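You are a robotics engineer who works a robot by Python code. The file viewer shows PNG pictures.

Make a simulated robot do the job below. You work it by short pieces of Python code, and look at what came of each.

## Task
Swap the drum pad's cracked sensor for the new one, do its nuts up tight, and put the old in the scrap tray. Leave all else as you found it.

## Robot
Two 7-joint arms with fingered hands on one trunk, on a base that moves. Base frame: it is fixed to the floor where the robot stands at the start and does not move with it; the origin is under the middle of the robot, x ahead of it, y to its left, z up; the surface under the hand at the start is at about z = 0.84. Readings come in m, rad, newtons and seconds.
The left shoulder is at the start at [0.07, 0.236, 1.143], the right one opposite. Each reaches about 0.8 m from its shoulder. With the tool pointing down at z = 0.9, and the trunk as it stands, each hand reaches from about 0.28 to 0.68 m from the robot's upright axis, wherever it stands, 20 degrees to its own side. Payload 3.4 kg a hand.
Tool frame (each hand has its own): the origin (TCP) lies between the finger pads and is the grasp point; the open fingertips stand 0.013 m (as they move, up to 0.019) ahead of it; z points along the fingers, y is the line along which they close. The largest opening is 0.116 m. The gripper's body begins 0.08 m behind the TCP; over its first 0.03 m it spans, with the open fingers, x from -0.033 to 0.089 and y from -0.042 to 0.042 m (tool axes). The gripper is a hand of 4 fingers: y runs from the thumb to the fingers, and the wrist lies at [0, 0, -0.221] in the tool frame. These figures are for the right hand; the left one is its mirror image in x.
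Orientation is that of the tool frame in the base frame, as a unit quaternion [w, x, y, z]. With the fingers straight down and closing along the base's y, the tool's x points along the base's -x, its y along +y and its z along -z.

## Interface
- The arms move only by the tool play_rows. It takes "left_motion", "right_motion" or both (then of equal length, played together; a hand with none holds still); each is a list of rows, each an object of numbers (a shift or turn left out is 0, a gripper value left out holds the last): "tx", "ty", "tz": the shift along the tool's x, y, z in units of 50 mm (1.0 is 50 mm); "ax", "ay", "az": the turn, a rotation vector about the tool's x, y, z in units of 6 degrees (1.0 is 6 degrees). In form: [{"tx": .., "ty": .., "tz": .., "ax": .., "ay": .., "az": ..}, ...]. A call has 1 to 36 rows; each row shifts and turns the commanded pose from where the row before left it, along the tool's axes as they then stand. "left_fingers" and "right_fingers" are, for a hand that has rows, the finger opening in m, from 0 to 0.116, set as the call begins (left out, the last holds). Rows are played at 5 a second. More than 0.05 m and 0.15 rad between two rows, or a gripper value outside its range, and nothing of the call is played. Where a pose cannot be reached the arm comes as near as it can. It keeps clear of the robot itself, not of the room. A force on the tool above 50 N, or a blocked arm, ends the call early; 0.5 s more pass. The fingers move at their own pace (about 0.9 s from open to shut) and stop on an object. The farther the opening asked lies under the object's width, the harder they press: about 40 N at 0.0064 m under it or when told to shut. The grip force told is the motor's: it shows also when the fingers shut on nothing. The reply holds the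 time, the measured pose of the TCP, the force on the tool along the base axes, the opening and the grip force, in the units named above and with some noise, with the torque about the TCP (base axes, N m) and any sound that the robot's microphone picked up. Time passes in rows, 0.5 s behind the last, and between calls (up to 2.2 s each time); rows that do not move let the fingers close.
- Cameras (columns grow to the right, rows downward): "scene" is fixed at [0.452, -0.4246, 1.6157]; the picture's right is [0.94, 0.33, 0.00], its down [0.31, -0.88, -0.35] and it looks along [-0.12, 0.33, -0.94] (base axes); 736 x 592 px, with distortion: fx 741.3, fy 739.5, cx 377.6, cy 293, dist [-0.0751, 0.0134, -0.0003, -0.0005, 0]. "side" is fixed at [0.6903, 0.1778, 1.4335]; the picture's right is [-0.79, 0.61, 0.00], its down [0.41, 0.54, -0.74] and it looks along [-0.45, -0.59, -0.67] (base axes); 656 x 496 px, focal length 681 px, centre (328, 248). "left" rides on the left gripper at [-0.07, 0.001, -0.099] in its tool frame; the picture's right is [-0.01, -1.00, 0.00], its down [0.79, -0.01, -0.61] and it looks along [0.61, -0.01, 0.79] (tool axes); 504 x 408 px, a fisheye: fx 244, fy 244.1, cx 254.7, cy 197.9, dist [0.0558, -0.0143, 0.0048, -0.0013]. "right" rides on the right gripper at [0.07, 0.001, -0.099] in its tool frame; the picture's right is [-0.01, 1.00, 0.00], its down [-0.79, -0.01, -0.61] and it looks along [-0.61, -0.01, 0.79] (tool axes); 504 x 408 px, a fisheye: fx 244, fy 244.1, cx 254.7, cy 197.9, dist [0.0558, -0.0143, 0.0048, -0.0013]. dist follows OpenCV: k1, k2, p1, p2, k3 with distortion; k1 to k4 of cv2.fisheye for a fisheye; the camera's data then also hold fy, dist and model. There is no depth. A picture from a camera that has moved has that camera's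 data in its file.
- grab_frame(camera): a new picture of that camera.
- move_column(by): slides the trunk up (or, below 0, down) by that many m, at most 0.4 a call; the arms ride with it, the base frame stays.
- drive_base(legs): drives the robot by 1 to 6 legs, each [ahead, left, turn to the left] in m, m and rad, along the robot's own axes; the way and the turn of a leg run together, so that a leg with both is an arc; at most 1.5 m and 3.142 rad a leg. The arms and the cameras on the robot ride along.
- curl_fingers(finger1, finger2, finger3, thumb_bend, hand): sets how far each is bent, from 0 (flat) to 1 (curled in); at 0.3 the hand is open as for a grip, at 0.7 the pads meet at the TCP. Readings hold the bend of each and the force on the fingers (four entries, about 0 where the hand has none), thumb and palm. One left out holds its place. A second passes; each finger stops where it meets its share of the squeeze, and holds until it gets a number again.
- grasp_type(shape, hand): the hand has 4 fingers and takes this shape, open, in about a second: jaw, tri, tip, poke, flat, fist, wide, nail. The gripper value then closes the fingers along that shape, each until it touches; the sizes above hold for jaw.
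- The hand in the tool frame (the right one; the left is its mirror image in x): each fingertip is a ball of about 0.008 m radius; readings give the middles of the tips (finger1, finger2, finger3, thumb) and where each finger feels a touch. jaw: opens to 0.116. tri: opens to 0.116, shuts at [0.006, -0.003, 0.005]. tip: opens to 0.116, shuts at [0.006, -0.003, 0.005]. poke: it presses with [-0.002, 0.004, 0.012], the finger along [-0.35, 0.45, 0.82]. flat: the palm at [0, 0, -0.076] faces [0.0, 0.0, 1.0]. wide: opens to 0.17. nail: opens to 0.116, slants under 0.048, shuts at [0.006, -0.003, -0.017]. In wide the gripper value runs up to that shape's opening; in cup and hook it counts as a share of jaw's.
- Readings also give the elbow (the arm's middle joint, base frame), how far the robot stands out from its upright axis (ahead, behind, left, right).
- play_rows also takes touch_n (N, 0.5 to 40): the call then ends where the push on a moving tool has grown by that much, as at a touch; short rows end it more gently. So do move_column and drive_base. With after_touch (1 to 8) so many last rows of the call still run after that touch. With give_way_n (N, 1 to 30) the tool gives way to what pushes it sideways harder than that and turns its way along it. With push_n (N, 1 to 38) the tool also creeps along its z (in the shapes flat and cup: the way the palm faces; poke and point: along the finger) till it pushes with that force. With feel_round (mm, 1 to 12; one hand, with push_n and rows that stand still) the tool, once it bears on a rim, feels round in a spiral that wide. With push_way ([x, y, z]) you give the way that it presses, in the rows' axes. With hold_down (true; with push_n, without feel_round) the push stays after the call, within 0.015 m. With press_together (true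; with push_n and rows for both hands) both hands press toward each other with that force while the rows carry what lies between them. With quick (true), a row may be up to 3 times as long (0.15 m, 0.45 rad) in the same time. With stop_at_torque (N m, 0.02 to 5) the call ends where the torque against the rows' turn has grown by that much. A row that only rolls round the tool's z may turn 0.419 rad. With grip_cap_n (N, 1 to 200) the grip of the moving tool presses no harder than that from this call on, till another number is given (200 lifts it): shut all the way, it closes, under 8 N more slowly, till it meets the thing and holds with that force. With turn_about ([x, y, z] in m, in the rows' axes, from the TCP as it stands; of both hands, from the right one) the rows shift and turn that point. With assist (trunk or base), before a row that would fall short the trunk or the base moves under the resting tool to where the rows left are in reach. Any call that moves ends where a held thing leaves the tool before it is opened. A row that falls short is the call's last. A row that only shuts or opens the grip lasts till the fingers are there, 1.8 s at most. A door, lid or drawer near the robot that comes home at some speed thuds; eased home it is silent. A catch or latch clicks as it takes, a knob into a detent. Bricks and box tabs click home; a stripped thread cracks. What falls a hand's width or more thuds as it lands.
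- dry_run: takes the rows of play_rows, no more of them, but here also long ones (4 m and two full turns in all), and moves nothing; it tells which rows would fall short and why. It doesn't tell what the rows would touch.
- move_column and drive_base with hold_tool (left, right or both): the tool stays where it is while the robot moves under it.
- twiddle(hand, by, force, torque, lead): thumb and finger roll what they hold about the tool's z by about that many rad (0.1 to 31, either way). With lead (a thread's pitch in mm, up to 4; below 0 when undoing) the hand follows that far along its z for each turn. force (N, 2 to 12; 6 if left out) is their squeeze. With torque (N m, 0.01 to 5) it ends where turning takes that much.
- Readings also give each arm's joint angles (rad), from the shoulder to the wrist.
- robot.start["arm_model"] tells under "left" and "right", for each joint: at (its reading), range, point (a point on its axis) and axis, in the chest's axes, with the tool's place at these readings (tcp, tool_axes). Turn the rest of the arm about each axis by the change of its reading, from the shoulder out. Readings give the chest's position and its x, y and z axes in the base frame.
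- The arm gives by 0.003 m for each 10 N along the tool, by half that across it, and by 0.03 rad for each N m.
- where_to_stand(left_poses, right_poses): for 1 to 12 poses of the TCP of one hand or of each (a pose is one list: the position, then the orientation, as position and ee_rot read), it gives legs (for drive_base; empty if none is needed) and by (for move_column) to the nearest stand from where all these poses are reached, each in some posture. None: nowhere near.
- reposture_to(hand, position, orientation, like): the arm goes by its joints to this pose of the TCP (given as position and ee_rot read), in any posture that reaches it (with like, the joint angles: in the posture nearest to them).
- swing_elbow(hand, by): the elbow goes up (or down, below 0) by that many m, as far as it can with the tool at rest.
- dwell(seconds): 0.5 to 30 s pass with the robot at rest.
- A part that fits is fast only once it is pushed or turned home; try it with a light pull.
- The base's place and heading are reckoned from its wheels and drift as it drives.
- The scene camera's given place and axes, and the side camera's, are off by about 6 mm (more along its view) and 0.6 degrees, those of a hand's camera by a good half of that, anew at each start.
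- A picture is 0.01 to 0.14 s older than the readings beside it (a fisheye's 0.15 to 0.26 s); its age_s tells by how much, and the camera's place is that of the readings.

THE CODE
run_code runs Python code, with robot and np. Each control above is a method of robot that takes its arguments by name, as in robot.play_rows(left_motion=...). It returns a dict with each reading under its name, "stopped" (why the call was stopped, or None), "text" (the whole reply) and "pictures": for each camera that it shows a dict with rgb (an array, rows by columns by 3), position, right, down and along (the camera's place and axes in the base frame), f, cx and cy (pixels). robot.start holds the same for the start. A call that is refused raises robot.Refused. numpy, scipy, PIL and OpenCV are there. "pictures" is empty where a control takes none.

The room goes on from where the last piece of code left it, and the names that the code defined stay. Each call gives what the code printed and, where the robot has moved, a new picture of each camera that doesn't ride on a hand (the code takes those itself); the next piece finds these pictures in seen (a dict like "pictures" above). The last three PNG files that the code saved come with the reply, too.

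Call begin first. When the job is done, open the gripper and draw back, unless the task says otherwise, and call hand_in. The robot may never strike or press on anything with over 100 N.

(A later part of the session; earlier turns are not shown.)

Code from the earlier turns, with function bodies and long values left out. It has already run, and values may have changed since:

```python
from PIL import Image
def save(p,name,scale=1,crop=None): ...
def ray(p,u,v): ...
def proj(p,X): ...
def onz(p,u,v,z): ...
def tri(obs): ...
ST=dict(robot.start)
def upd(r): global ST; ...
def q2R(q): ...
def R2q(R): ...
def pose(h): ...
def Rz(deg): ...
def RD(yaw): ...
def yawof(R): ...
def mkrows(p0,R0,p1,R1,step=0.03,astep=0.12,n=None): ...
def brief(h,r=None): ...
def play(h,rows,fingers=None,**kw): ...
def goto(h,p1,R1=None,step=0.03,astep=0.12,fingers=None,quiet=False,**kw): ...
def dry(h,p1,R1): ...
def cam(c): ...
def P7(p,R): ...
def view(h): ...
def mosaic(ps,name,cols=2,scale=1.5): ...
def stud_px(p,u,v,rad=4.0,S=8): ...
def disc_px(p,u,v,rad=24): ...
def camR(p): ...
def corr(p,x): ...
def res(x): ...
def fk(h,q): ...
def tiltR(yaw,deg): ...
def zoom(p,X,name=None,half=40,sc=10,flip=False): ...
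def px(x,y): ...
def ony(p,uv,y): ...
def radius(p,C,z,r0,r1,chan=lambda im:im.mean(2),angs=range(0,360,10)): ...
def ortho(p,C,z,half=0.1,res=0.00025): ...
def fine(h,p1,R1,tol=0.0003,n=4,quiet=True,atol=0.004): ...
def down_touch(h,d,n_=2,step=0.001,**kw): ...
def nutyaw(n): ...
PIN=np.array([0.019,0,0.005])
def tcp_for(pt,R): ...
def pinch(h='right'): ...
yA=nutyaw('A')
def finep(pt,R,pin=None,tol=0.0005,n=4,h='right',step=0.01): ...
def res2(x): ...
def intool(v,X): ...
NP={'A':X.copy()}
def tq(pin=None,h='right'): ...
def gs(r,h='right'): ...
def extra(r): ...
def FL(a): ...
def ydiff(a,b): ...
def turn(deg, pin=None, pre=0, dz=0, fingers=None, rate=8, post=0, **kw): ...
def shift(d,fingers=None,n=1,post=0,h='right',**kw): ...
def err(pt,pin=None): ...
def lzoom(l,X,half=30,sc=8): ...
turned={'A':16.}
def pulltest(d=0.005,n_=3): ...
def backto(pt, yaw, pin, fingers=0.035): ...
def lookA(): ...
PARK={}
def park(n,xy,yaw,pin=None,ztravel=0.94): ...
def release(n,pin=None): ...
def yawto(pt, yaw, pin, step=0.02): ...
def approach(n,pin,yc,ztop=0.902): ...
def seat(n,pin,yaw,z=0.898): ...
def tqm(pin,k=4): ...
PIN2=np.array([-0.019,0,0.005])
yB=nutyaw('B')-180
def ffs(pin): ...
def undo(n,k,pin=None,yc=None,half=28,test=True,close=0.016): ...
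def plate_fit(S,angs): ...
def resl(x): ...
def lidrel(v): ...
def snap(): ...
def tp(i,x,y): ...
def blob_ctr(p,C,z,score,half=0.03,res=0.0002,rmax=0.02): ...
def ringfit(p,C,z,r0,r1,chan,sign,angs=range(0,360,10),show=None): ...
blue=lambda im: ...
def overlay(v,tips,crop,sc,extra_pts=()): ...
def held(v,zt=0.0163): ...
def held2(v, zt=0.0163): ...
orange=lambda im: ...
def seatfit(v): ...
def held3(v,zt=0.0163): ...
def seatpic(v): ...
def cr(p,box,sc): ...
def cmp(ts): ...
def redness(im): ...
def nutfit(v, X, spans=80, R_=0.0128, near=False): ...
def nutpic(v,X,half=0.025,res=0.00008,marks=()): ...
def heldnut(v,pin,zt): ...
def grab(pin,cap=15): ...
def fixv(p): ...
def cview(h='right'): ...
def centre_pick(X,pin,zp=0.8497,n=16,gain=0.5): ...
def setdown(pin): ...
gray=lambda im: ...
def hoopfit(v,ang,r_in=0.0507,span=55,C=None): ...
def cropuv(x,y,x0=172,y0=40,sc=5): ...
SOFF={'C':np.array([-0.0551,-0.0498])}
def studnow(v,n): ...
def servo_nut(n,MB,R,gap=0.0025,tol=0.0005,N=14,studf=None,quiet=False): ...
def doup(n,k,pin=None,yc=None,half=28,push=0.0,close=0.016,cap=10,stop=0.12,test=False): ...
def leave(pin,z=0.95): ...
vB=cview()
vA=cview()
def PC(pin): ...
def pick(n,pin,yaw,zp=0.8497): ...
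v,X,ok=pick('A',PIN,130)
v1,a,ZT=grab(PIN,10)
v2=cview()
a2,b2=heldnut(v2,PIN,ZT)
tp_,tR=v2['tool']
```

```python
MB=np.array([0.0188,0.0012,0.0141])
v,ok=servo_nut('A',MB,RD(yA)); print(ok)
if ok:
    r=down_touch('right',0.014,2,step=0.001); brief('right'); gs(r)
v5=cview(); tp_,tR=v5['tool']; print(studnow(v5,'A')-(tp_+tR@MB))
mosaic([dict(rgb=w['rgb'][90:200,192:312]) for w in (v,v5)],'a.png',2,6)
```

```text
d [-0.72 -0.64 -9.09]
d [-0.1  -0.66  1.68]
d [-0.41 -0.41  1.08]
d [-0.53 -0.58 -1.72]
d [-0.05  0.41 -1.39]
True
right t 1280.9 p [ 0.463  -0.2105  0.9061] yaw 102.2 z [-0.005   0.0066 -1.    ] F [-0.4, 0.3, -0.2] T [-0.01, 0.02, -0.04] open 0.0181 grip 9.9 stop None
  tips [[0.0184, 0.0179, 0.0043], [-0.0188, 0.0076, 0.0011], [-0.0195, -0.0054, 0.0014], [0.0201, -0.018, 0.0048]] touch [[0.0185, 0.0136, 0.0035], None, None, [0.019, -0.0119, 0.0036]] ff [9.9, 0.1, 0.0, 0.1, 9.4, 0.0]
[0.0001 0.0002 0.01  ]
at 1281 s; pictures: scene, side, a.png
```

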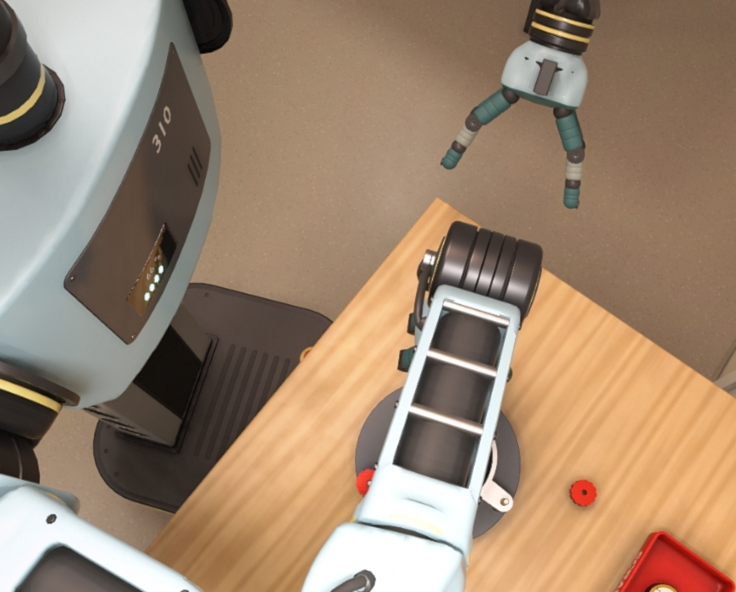

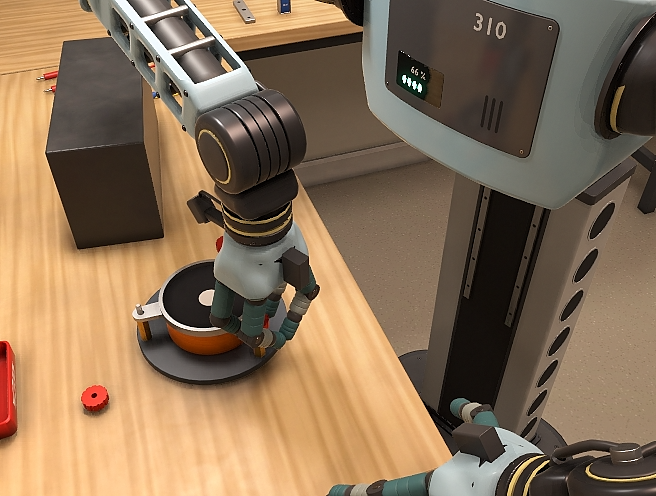

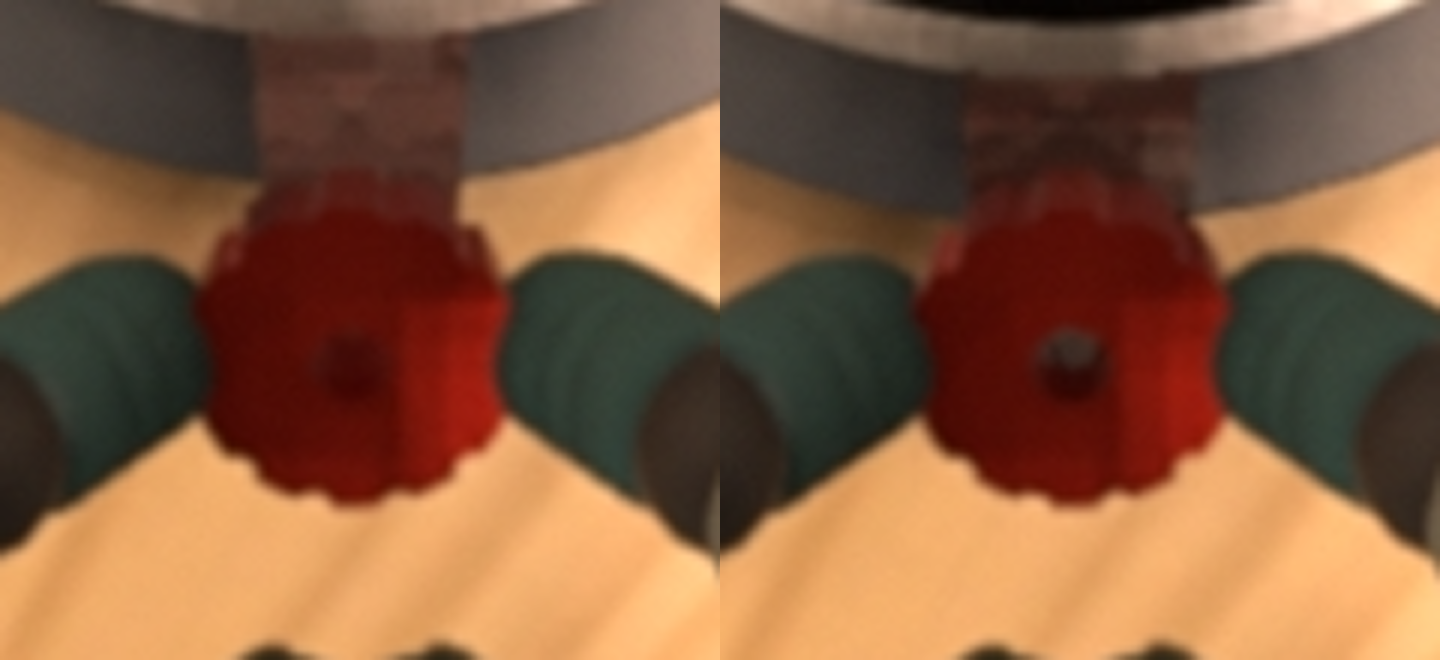

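```python
r=down_touch('right',0.004,1.5,step=0.0007); brief('right')
NP['A']=studnow(cview(),'A'); print(NP['A'])
r=turn(-28,PIN,dz=-0.0007); turned['A']=1168-28; brief('right')
print(doup('A',2,push=0.0007))
print(doup('A',1,push=0.0003,test=True))
v=cview(); save(v,'a.png',6,(192,90,312,200))
```

```text
>> stopped in row 3 (right hand): the force on the tool changed by as much as was asked; the commanded pose now lies on the row's line, as far along as the tool got
right t 1282.5 p [ 0.4629 -0.2107  0.906 ] yaw 102.1 z [-0.0021  0.0069 -1.    ] F [-0.8, 1.4, -0.4] T [0.04, -0.02, 0.01] open 0.0181 grip 9.7 stop stopped in row 3 (right hand): the force on the tool changed by as much as was asked; the commanded pose now lies on the row's line, as far along as the tool got
[ 0.4658 -0.229   0.902 ]
right t 1284.5 p [ 0.4717 -0.2116  0.9058] yaw 73.9 z [-0.0052  0.0036 -1.    ] F [-0.3, 0.6, 2.4] T [0.0, -0.01, 0.04] open 0.0181 grip 9.7 stop None
1084 got 56 e [-0.9  0.3  0.1] tq 0.01 F [0.9, 1.2, 0.7] f (10.3, 10.7) x [0.0175, 0.0196]
1028 got 56 e [-0.4 -1.  -0.3] tq 0.01 F [0.4, 1.1, 0.2] f (10.0, 10.3) x [0.0171, 0.0193]
None
972 got 56 e [ 0.4 -0.4 -1.2] tq 0.02 F [1.5, 0.4, 0.2] f (8.6, 10.3) x [0.0182, 0.0196] free False 0.6
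None
at 1306 s; pictures: scene, side, a.png
```

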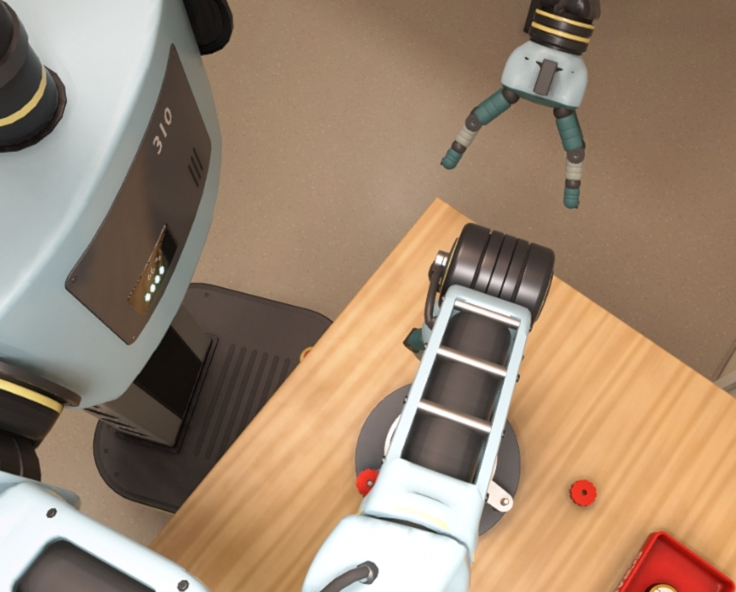

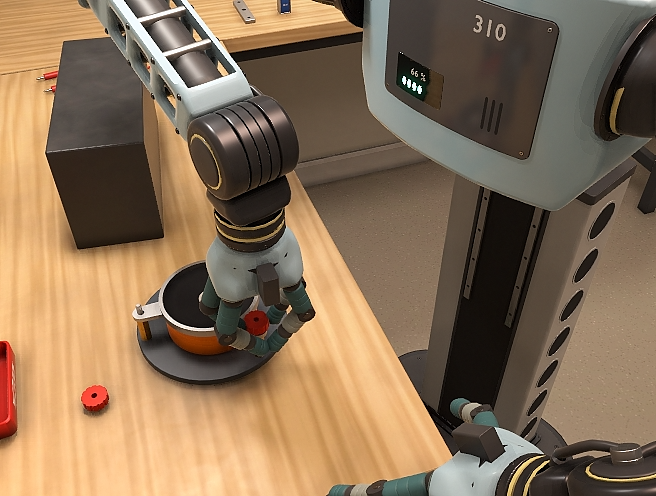

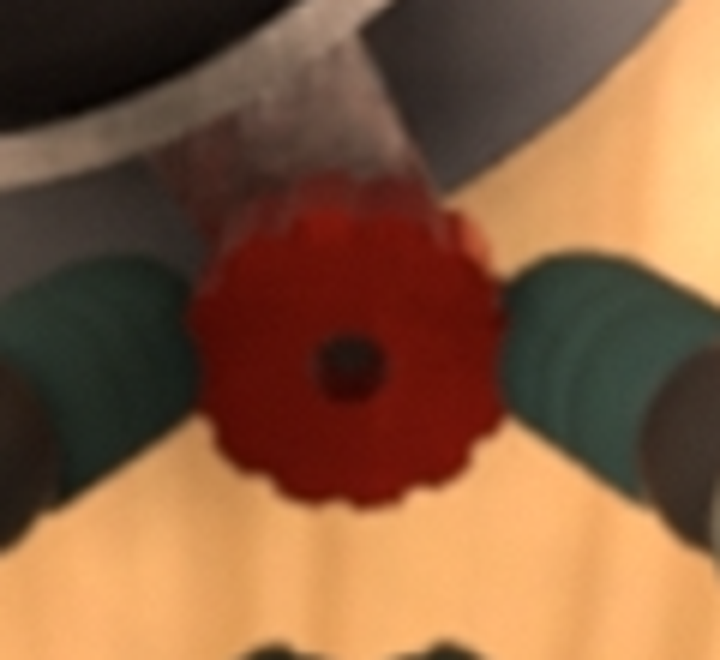

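```python
print(doup('A',15))
v=cview(); save(v,'a.png',6,(192,90,312,200)); print(turned)
leave(PIN)
yawto(np.r_[NP['B'][:2],0.95],0,PIN); print(ST['right_joint angles'])
finep(np.r_[NP['B'][:2],0.912],RD(0),PIN,tol=0.0015,n=2); vB=cview(); print(hoopfit(vB,-18,0.05),ST['right_joint angles'])
shift([0,0,0.035],n=3)
Image.fromarray(nutpic(vB,NP['B'],0.012,0.00004)).save('b.png'); save(vB,'c.png',4,(152,20,352,200))
```

```text
916 got 56 e [-0.4  0.1 -0.8] tq -0.00 F [1.1, -0.3, -0.1] f (4.6, 5.7) x [0.02, 0.0181]
860 got 56 e [0.2 1.6 0.4] tq 0.00 F [0.5, -1.7, 0.2] f (8.5, 9.1) x [0.0183, 0.0177]
804 got 56 e [-0.4 -0.7 -1. ] tq 0.03 F [-0.6, -0.6, -0.3] f (9.1, 9.1) x [0.0183, 0.0186]
748 got 56 e [-0.7  0.3 -0.2] tq -0.00 F [1.0, 0.8, 0.0] f (9.1, 9.8) x [0.0178, 0.0193]
692 got 56 e [-0.3 -0.1 -1.7] tq 0.07 F [-0.6, 0.3, 0.4] f (9.0, 9.2) x [0.0184, 0.0191]
636 got 56 e [-0.7  0.7  0.3] tq 0.02 F [2.7, 1.5, -0.4] f (8.7, 10.5) x [0.0186, 0.0203]
580 got 56 e [-0.7  0.3 -0.6] tq 0.04 F [1.5, 2.0, 0.7] f (8.5, 9.8) x [0.0185, 0.0183]
524 got 56 e [-1.3 -0.4  0.2] tq 0.02 F [1.8, 2.5, 0.3] f (8.7, 9.8) x [0.018, 0.0183]
468 got 56 e [-0.6 -1.4 -0.3] tq 0.02 F [0.7, 2.3, 0.0] f (9.5, 10.1) x [0.0176, 0.0187]
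412 got 56 e [-0.9 -0.5  1.2] tq 0.04 F [1.4, 2.6, 0.4] f (8.7, 10.3) x [0.0181, 0.019]
356 got 56 e [-0.4  0.1 -0.2] tq 0.03 F [-1.8, 1.2, -0.3] f (10.7, 9.0) x [0.0178, 0.0186]
300 got 56 e [ 1.1  0.3 -0.4] tq 0.06 F [-0.7, 0.8, 0.9] f (4.3, 4.7) x [0.0189, 0.0179]
244 got 56 e [-0.1 -0.5  0.3] tq 0.03 F [-2.7, -0.7, 0.1] f (11.1, 8.9) x [0.0185, 0.0183]
188 got 56 e [-0.  -0.   0.4] tq 0.01 F [-1.9, -2.1, -0.6] f (10.3, 8.6) x [0.0175, 0.0192]
132 got 56 e [-0.2  0.8  1.3] tq 0.03 F [1.5, -0.6, 0.0] f (8.4, 10.8) x [0.0185, 0.0191]
None
{'A': np.float64(131.69924683645772), 'C': np.float64(134.67808256098274), 'B': 1172.0}
[2.065, 0.567, -2.063, 1.738, -1.187, 1.314, 2.677]
(array([ 0.4789, -0.2989,  0.894 ]), 4.048140430457786e-05) [2.011, 0.553, -2.11, 1.749, -1.239, 1.223, 2.693]
at 1419 s; pictures: scene, side, a.png, b.png, c.png
```

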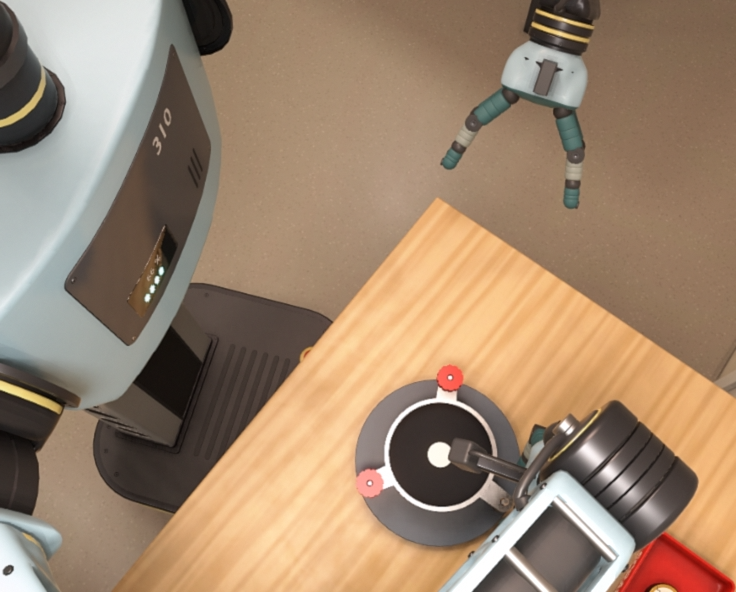

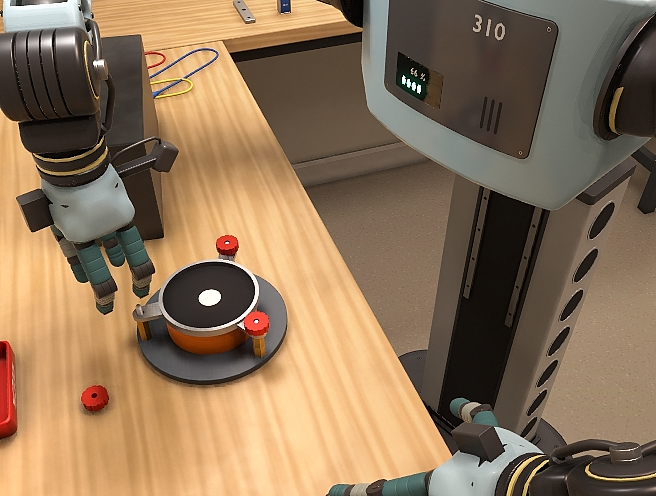

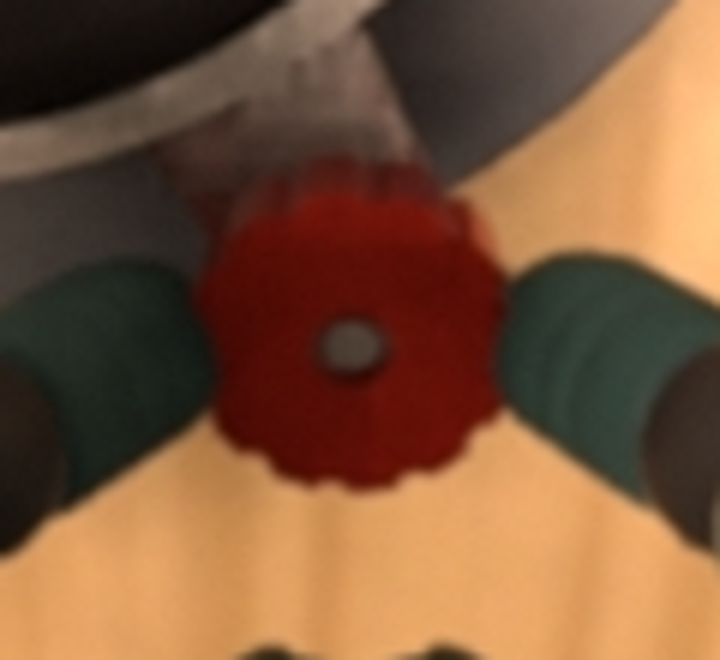

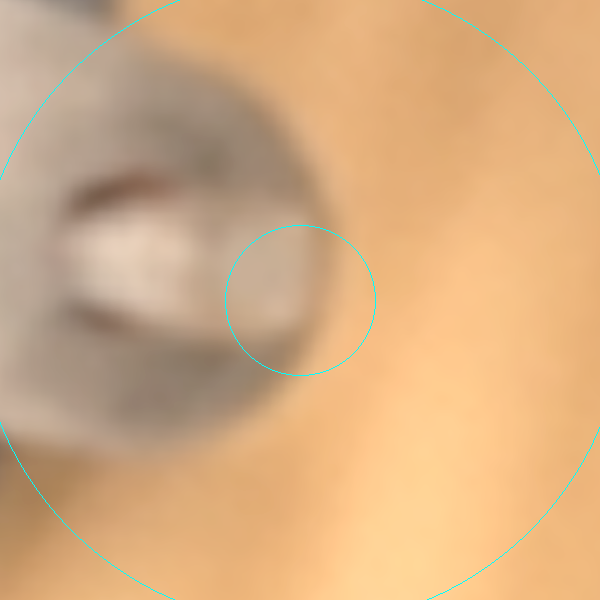

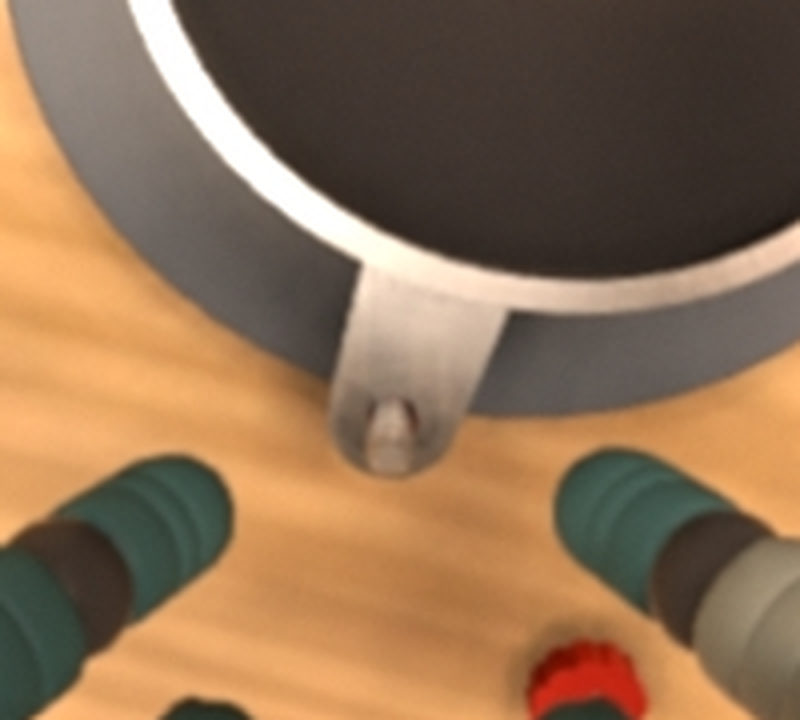

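```python
SOFF['B']=np.array([0.0713,-0.0236])
v,X,ok=pick('B',PIN,40); print(ok)
v1,a,ZT=grab(PIN,10)
if ok and min(ffs(PIN))>3 and abs(intool(v1,a)[0]-0.0194)<0.002:
    shift([0,0,0.07],n=5)
    yawto(np.r_[NP['B'][:2],0.94],0,PIN)
    print(finep(np.r_[0.5503,-0.3226,0.922],RD(0),intool(v1,a)*[1,1,0]+[0,0,0.005],tol=0.001,n=2))
v2=cview(); a2,b2=heldnut(v2,PIN,ZT); print(intool(v2,a2),intool(v2,b2),ST['right_finger forces'])
Image.fromarray(nutpic(v2,a2,0.02,0.00005)).save('a.png')
mosaic([dict(rgb=w['rgb'][90:200,192:312]) for w in (v1,v2)],'b.png',2,6)
```

```text
seen [ 0.6295 -0.2839  0.854 ]
off [-0.02  0.88  1.27]
off [0.   0.97 1.27]
off [-0.06 -0.33  0.57]
True
  tips [[0.0189, 0.0181, 0.0044], [-0.0181, 0.0073, 0.001], [-0.0188, -0.006, 0.0011], [0.0177, -0.0181, 0.0038]] touch [[0.0189, 0.013, 0.0042], None, None, [0.0179, -0.0121, 0.004]] ff [9.4, 0.1, 0.1, 0.1, 9.3, 0.0]
on table 0.0011999999999999789 [0.0188 0.001  0.0012] [0.0179 0.0012 0.0112]
  tips [[0.0189, 0.0181, 0.0044], [-0.0181, 0.0073, 0.001], [-0.0188, -0.006, 0.0011], [0.0177, -0.0181, 0.0038]] touch [[0.0183, 0.0135, 0.0036], None, None, [0.0184, -0.0117, 0.0045]] ff [9.4, 0.0, 0.0, 0.1, 9.4, 0.0]
lifted [0.0191 0.001  0.0012] [0.0158 0.0014 0.0112]
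[1.5946 1.328  0.5197]
[0.0191 0.001  0.0012] [0.0178 0.0006 0.0112] [9.5, 0.0, 0.0, 0.0, 9.5, 0.1]
at 1440 s; pictures: scene, side, a.png, b.png
```

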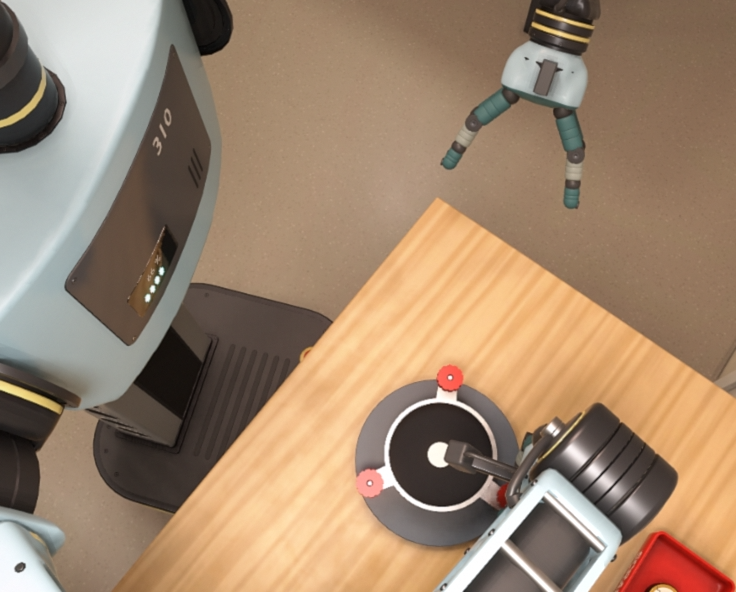

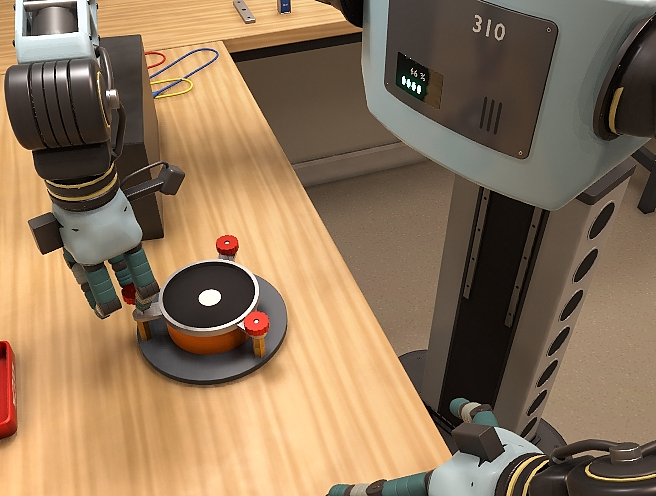

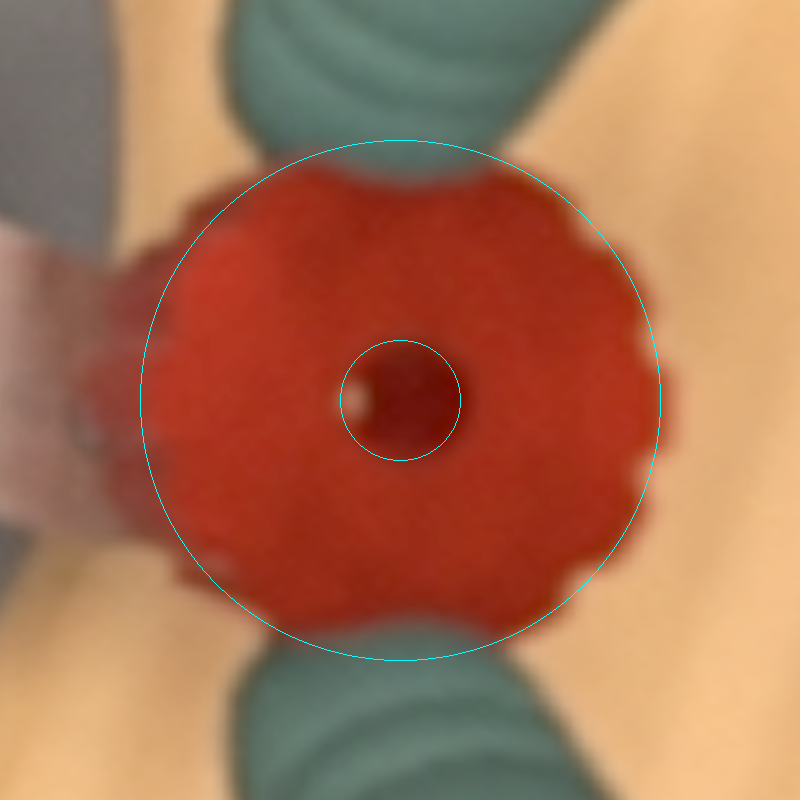

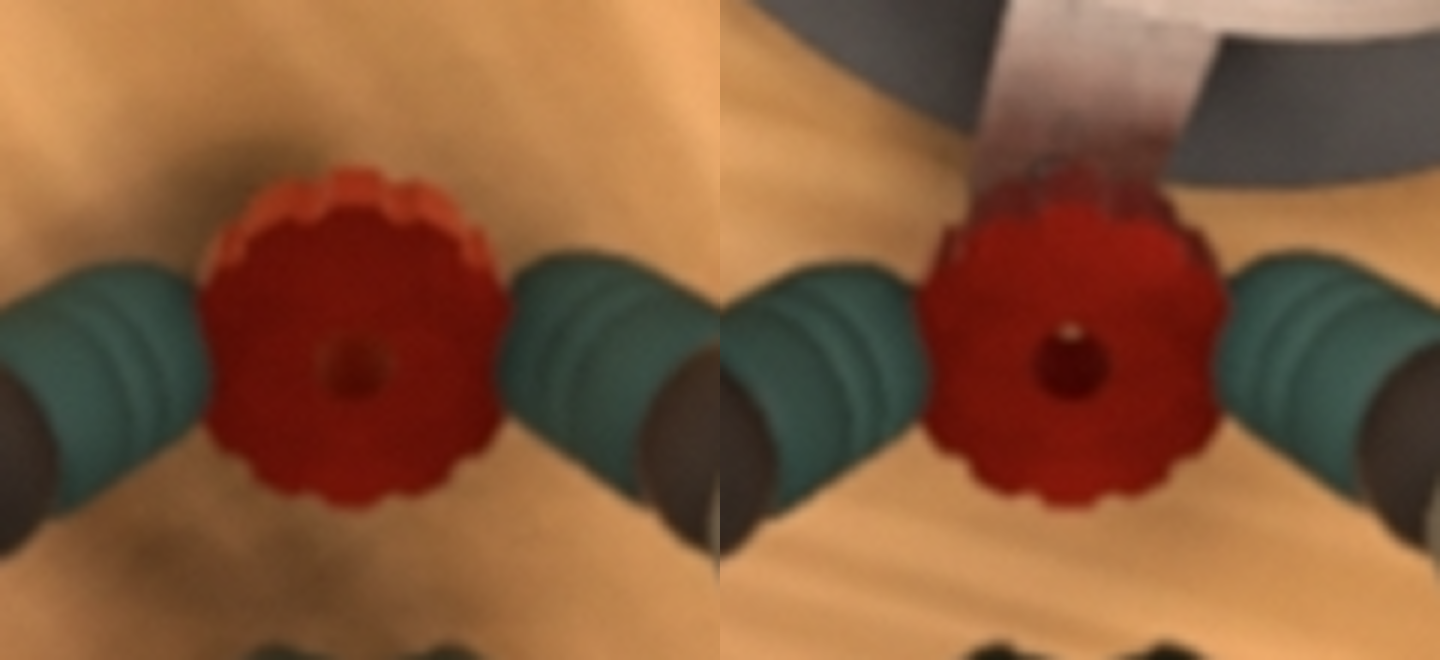

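```python
MB=np.array([0.0187,0.0010,0.0142])
v,ok=servo_nut('B',MB,RD(0)); print(ok)
if ok:
    r=down_touch('right',0.017,2,step=0.001); brief('right'); gs(r)
v5=cview(); tp_,tR=v5['tool']; print(studnow(v5,'B')-(tp_+tR@MB))
mosaic([dict(rgb=w['rgb'][90:200,192:312]) for w in (v,v5)],'a.png',2,6)
```

```text
d [-1.18 -2.   -8.92]
d [-0.12 -0.28 -0.32]
True
  >> stopped in row 15 (right hand): the force on the tool changed by as much as was asked; the commanded pose now lies on the row's line, as far along as the tool got
right t 1445.2 p [ 0.5692 -0.3231  0.9099] yaw 0.1 z [ 0.004 -0.004 -1.   ] F [-1.0, 1.2, -0.1] T [0.0, -0.02, -0.04] open 0.0173 grip 9.9 stop stopped in row 15 (right hand): the force on the tool changed by as much as was asked; the commanded pose now lies on the row's line, as far along as the tool got
  tips [[0.0196, 0.0159, 0.0036], [-0.0181, 0.0073, 0.001], [-0.0188, -0.006, 0.0011], [0.0175, -0.019, 0.0054]] touch [[0.019, 0.0116, 0.0044], None, None, [0.0171, -0.0127, 0.0046]] ff [10.5, 0.1, 0.1, 0.0, 9.5, 0.1]
[-0.0003  0.0002  0.0064]
at 1446 s; pictures: scene, side, a.png
```

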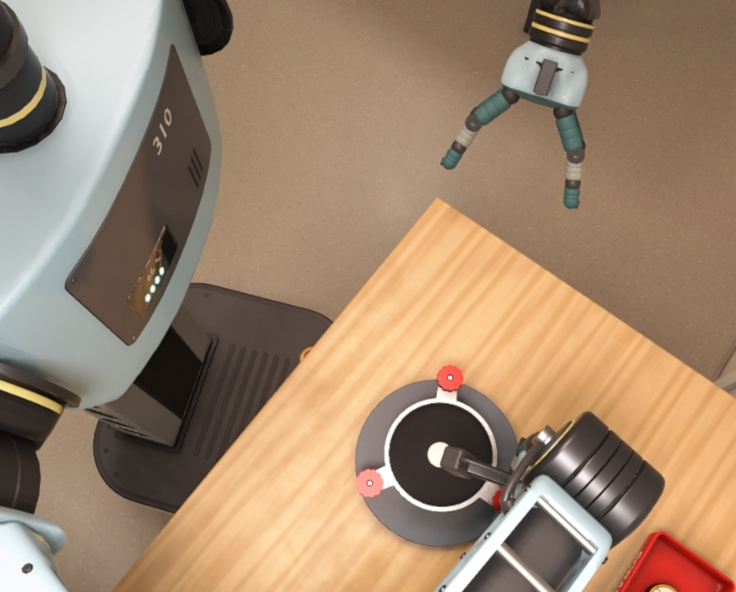

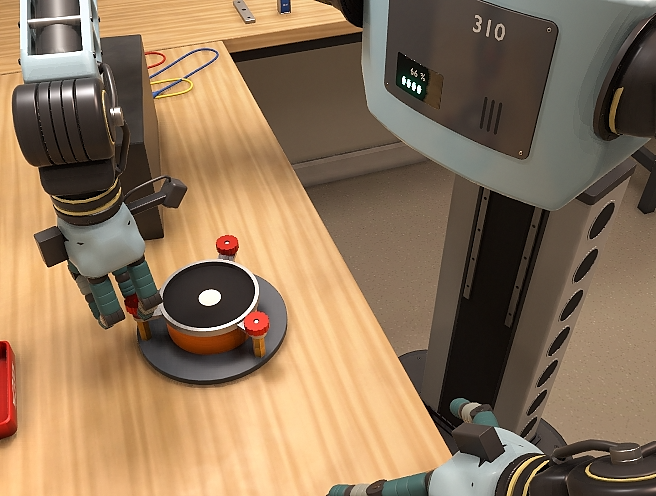

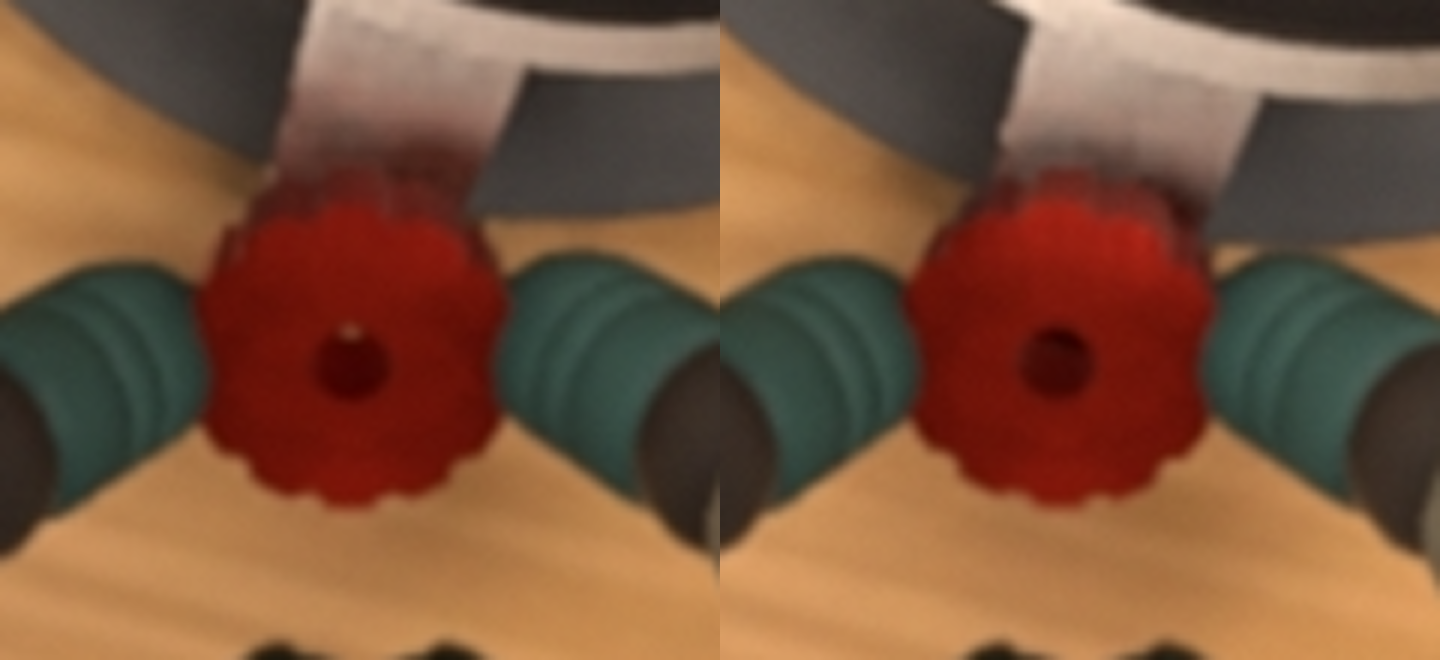

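```python
brief('right'); print(ST['right_force'], ST['right_finger forces'])
v=view('right'); save(v,'r.png',2)
l=view('left'); save(l,'l.png',2)
```

```text
right t 1445.7 p [ 0.5693 -0.3231  0.9099] yaw 0.1 z [ 0.004 -0.004 -1.   ] F [0.5, 0.9, -0.9] T [0.01, 0.0, -0.05] open 0.0173 grip 10.0 stop None
[0.5, 0.9, -0.9] [10.5, 0.0, 0.0, 0.1, 9.7, 0.1]
at 1447 s; pictures: scene, side, r.png, l.png
```

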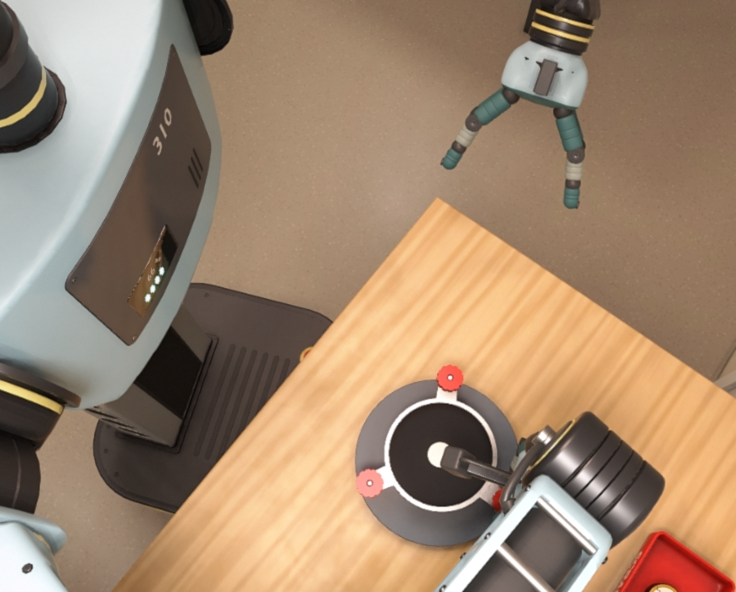

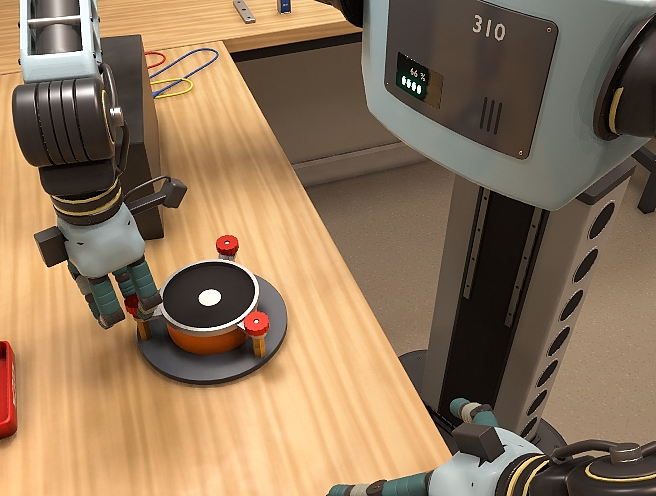

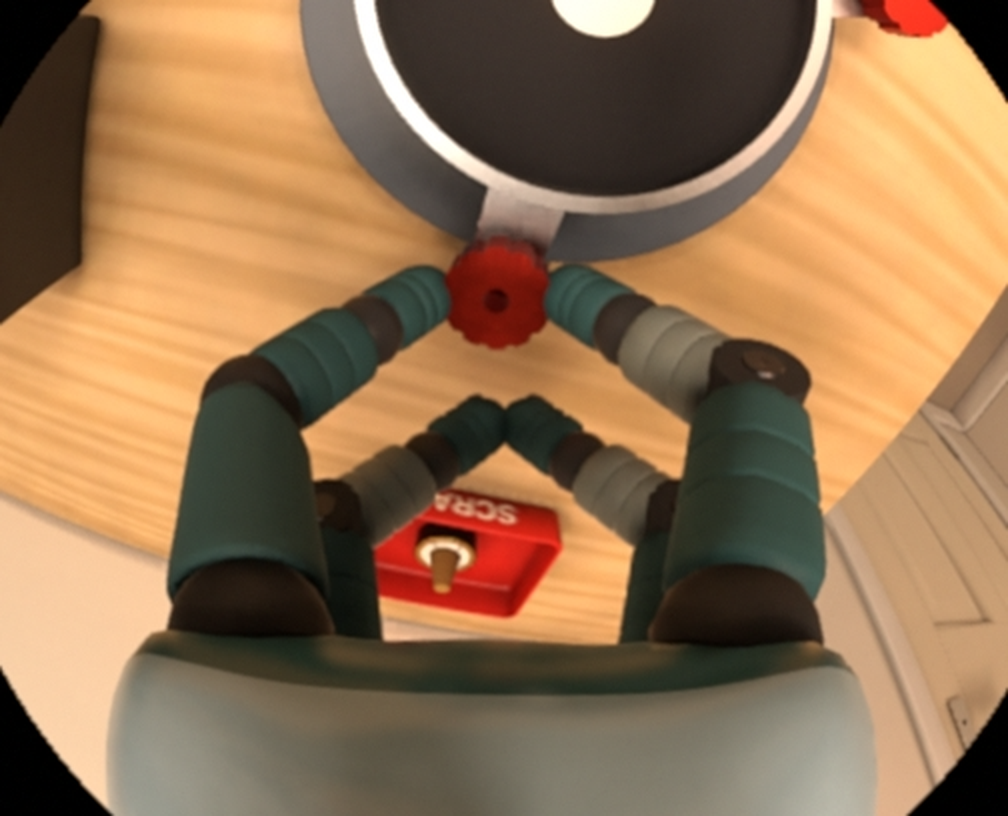

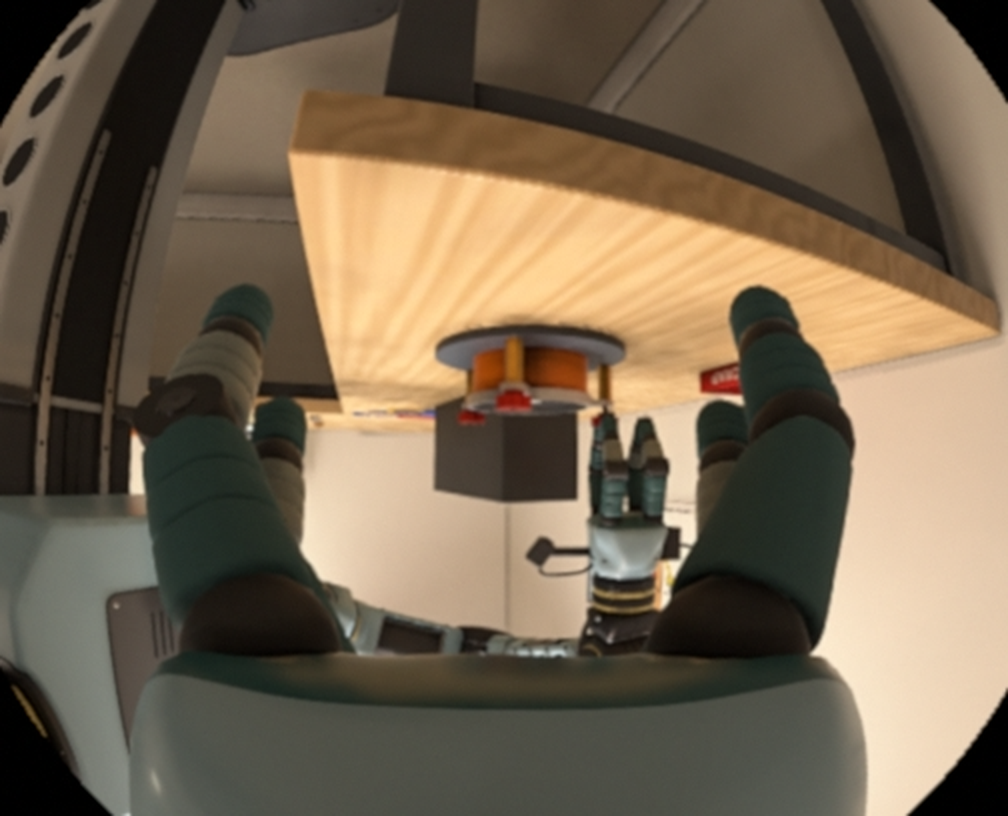

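```python
r=robot.dwell(seconds=1.0); upd(r); print(ST['right_force'], ST['right_torque'])
r=down_touch('right',0.005,2.5); brief('right')
r=robot.dwell(seconds=1.0); upd(r); print(ST['right_force'], ST['right_torque'], ST['right_finger forces'])
v=view('right'); save(v,'r.png',4,(170,70,330,220))
```

```text
[0.4, -0.5, 0.1] [0.01, 0.0, 0.0]
  >> stopped in row 5 (right hand): the force on the tool changed by as much as was asked; the commanded pose now lies on the row's line, as far along as the tool got
right t 1449.2 p [ 0.5689 -0.3253  0.9069] yaw 0.1 z [ 0.004 -0.004 -1.   ] F [3.3, -0.1, -0.5] T [-0.03, -0.07, -0.01] open 0.0178 grip 10.0 stop stopped in row 5 (right hand): the force on the tool changed by as much as was asked; the commanded pose now lies on the row's line, as far along as the tool got
[1.7, -0.9, -0.8] [-0.03, 0.0, -0.01] [9.9, 0.0, 0.1, 0.0, 9.9, 0.0]
at 1451 s; pictures: scene, side, r.png
```

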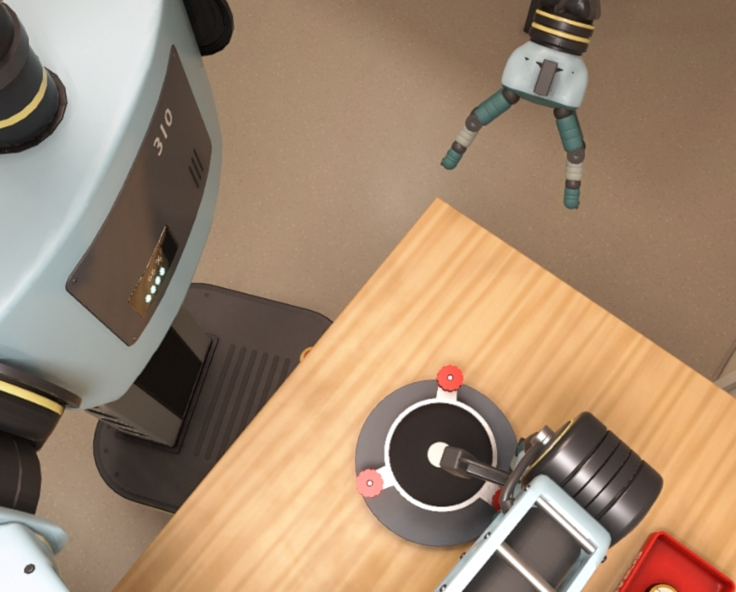

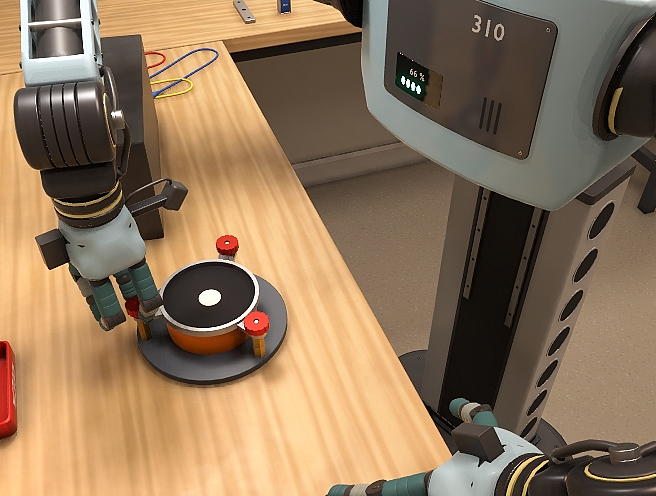

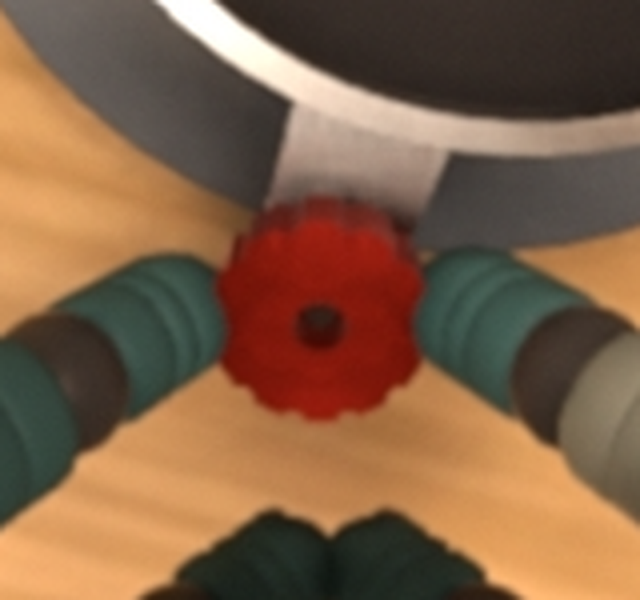

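```python
shift([0.0008,0,0],n=2); r=down_touch('right',0.002,2.5); brief('right')
v=cview(); s=studnow(v,'B'); print(s, pose('right')[0]+pose('right')[1]@PIN)
play('right',[{}]*4,fingers=0.037); brief('right')
v=view('right'); save(v,'r.png',4,(170,70,330,220))
```

```text
>> stopped in row 3 (right hand): the force on the tool changed by as much as was asked; the commanded pose now lies on the row's line, as far along as the tool got
right t 1452.8 p [ 0.5692 -0.3252  0.9064] yaw 0.2 z [ 0.004 -0.004 -1.   ] F [0.3, -1.3, 1.6] T [-0.02, 0.02, 0.0] open 0.0178 grip 10.0 stop stopped in row 3 (right hand): the force on the tool changed by as much as was asked; the commanded pose now lies on the row's line, as far along as the tool got
[ 0.5501 -0.3247  0.902 ] [ 0.5503 -0.3254  0.9014]
right t 1455.0 p [ 0.5714 -0.3233  0.9061] yaw 0.1 z [ 0.004 -0.004 -1.   ] F [0.1, 0.5, -0.3] T [0.02, 0.01, 0.0] open 0.0379 grip 0.0 stop None
at 1456 s; pictures: scene, side, r.png
```

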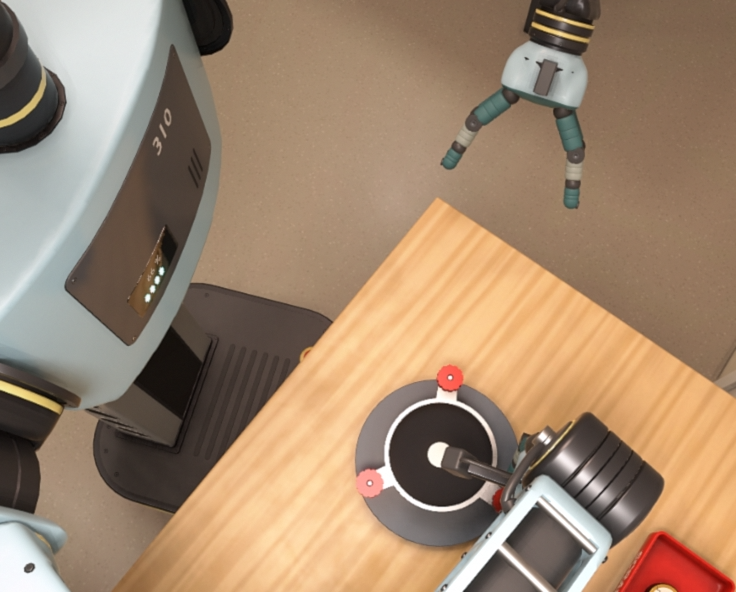

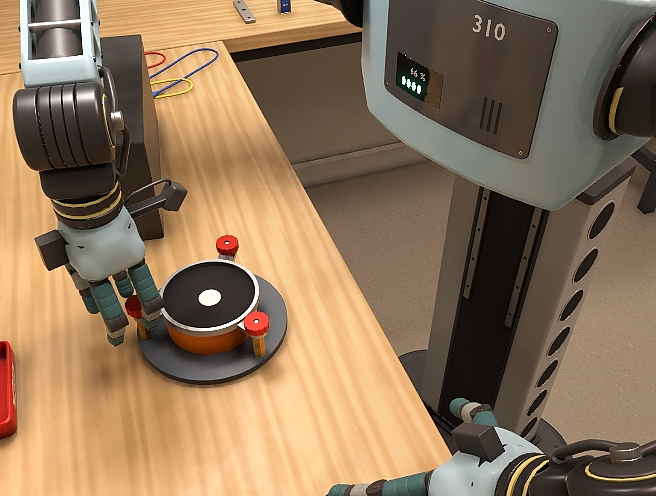

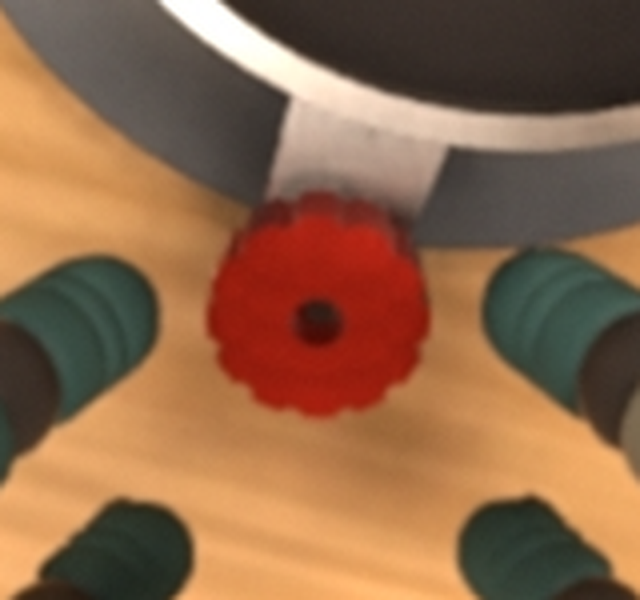

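```python
s=studnow(cview(),'B'); print(s)
leave(PIN); brief('right')
NP['B']=np.array([0.5515,-0.324,0.902])
yawto(np.r_[NP['B'][:2],0.95],yB,PIN2); brief('right')
print(finep(np.r_[NP['B'][:2],0.925],RD(yB),PIN2,tol=0.001,n=2))
v=cview(); save(v,'r.png',2)
try: print(studnow(v,'B'))
except Exception as e: print(e)
```

```text
[ 0.5517 -0.3227  0.902 ]
right t 1458.8 p [ 0.5706 -0.3237  0.9507] yaw 0.1 z [ 0.004 -0.004 -1.   ] F [0.1, 0.2, -0.4] T [0.0, 0.0, -0.01] open 0.0379 grip 0.1 stop None
right t 1464.3 p [ 0.5684 -0.3303  0.954 ] yaw 162.2 z [ 0.0006  0.004  -1.    ] F [-0.5, 0.9, -0.1] T [0.0, 0.0, 0.02] open 0.0379 grip 0.0 stop None
[ 0.8932 -0.0786  0.4751]
[ 0.5517 -0.324   0.902 ]
at 1466 s; pictures: scene, side, r.png
```

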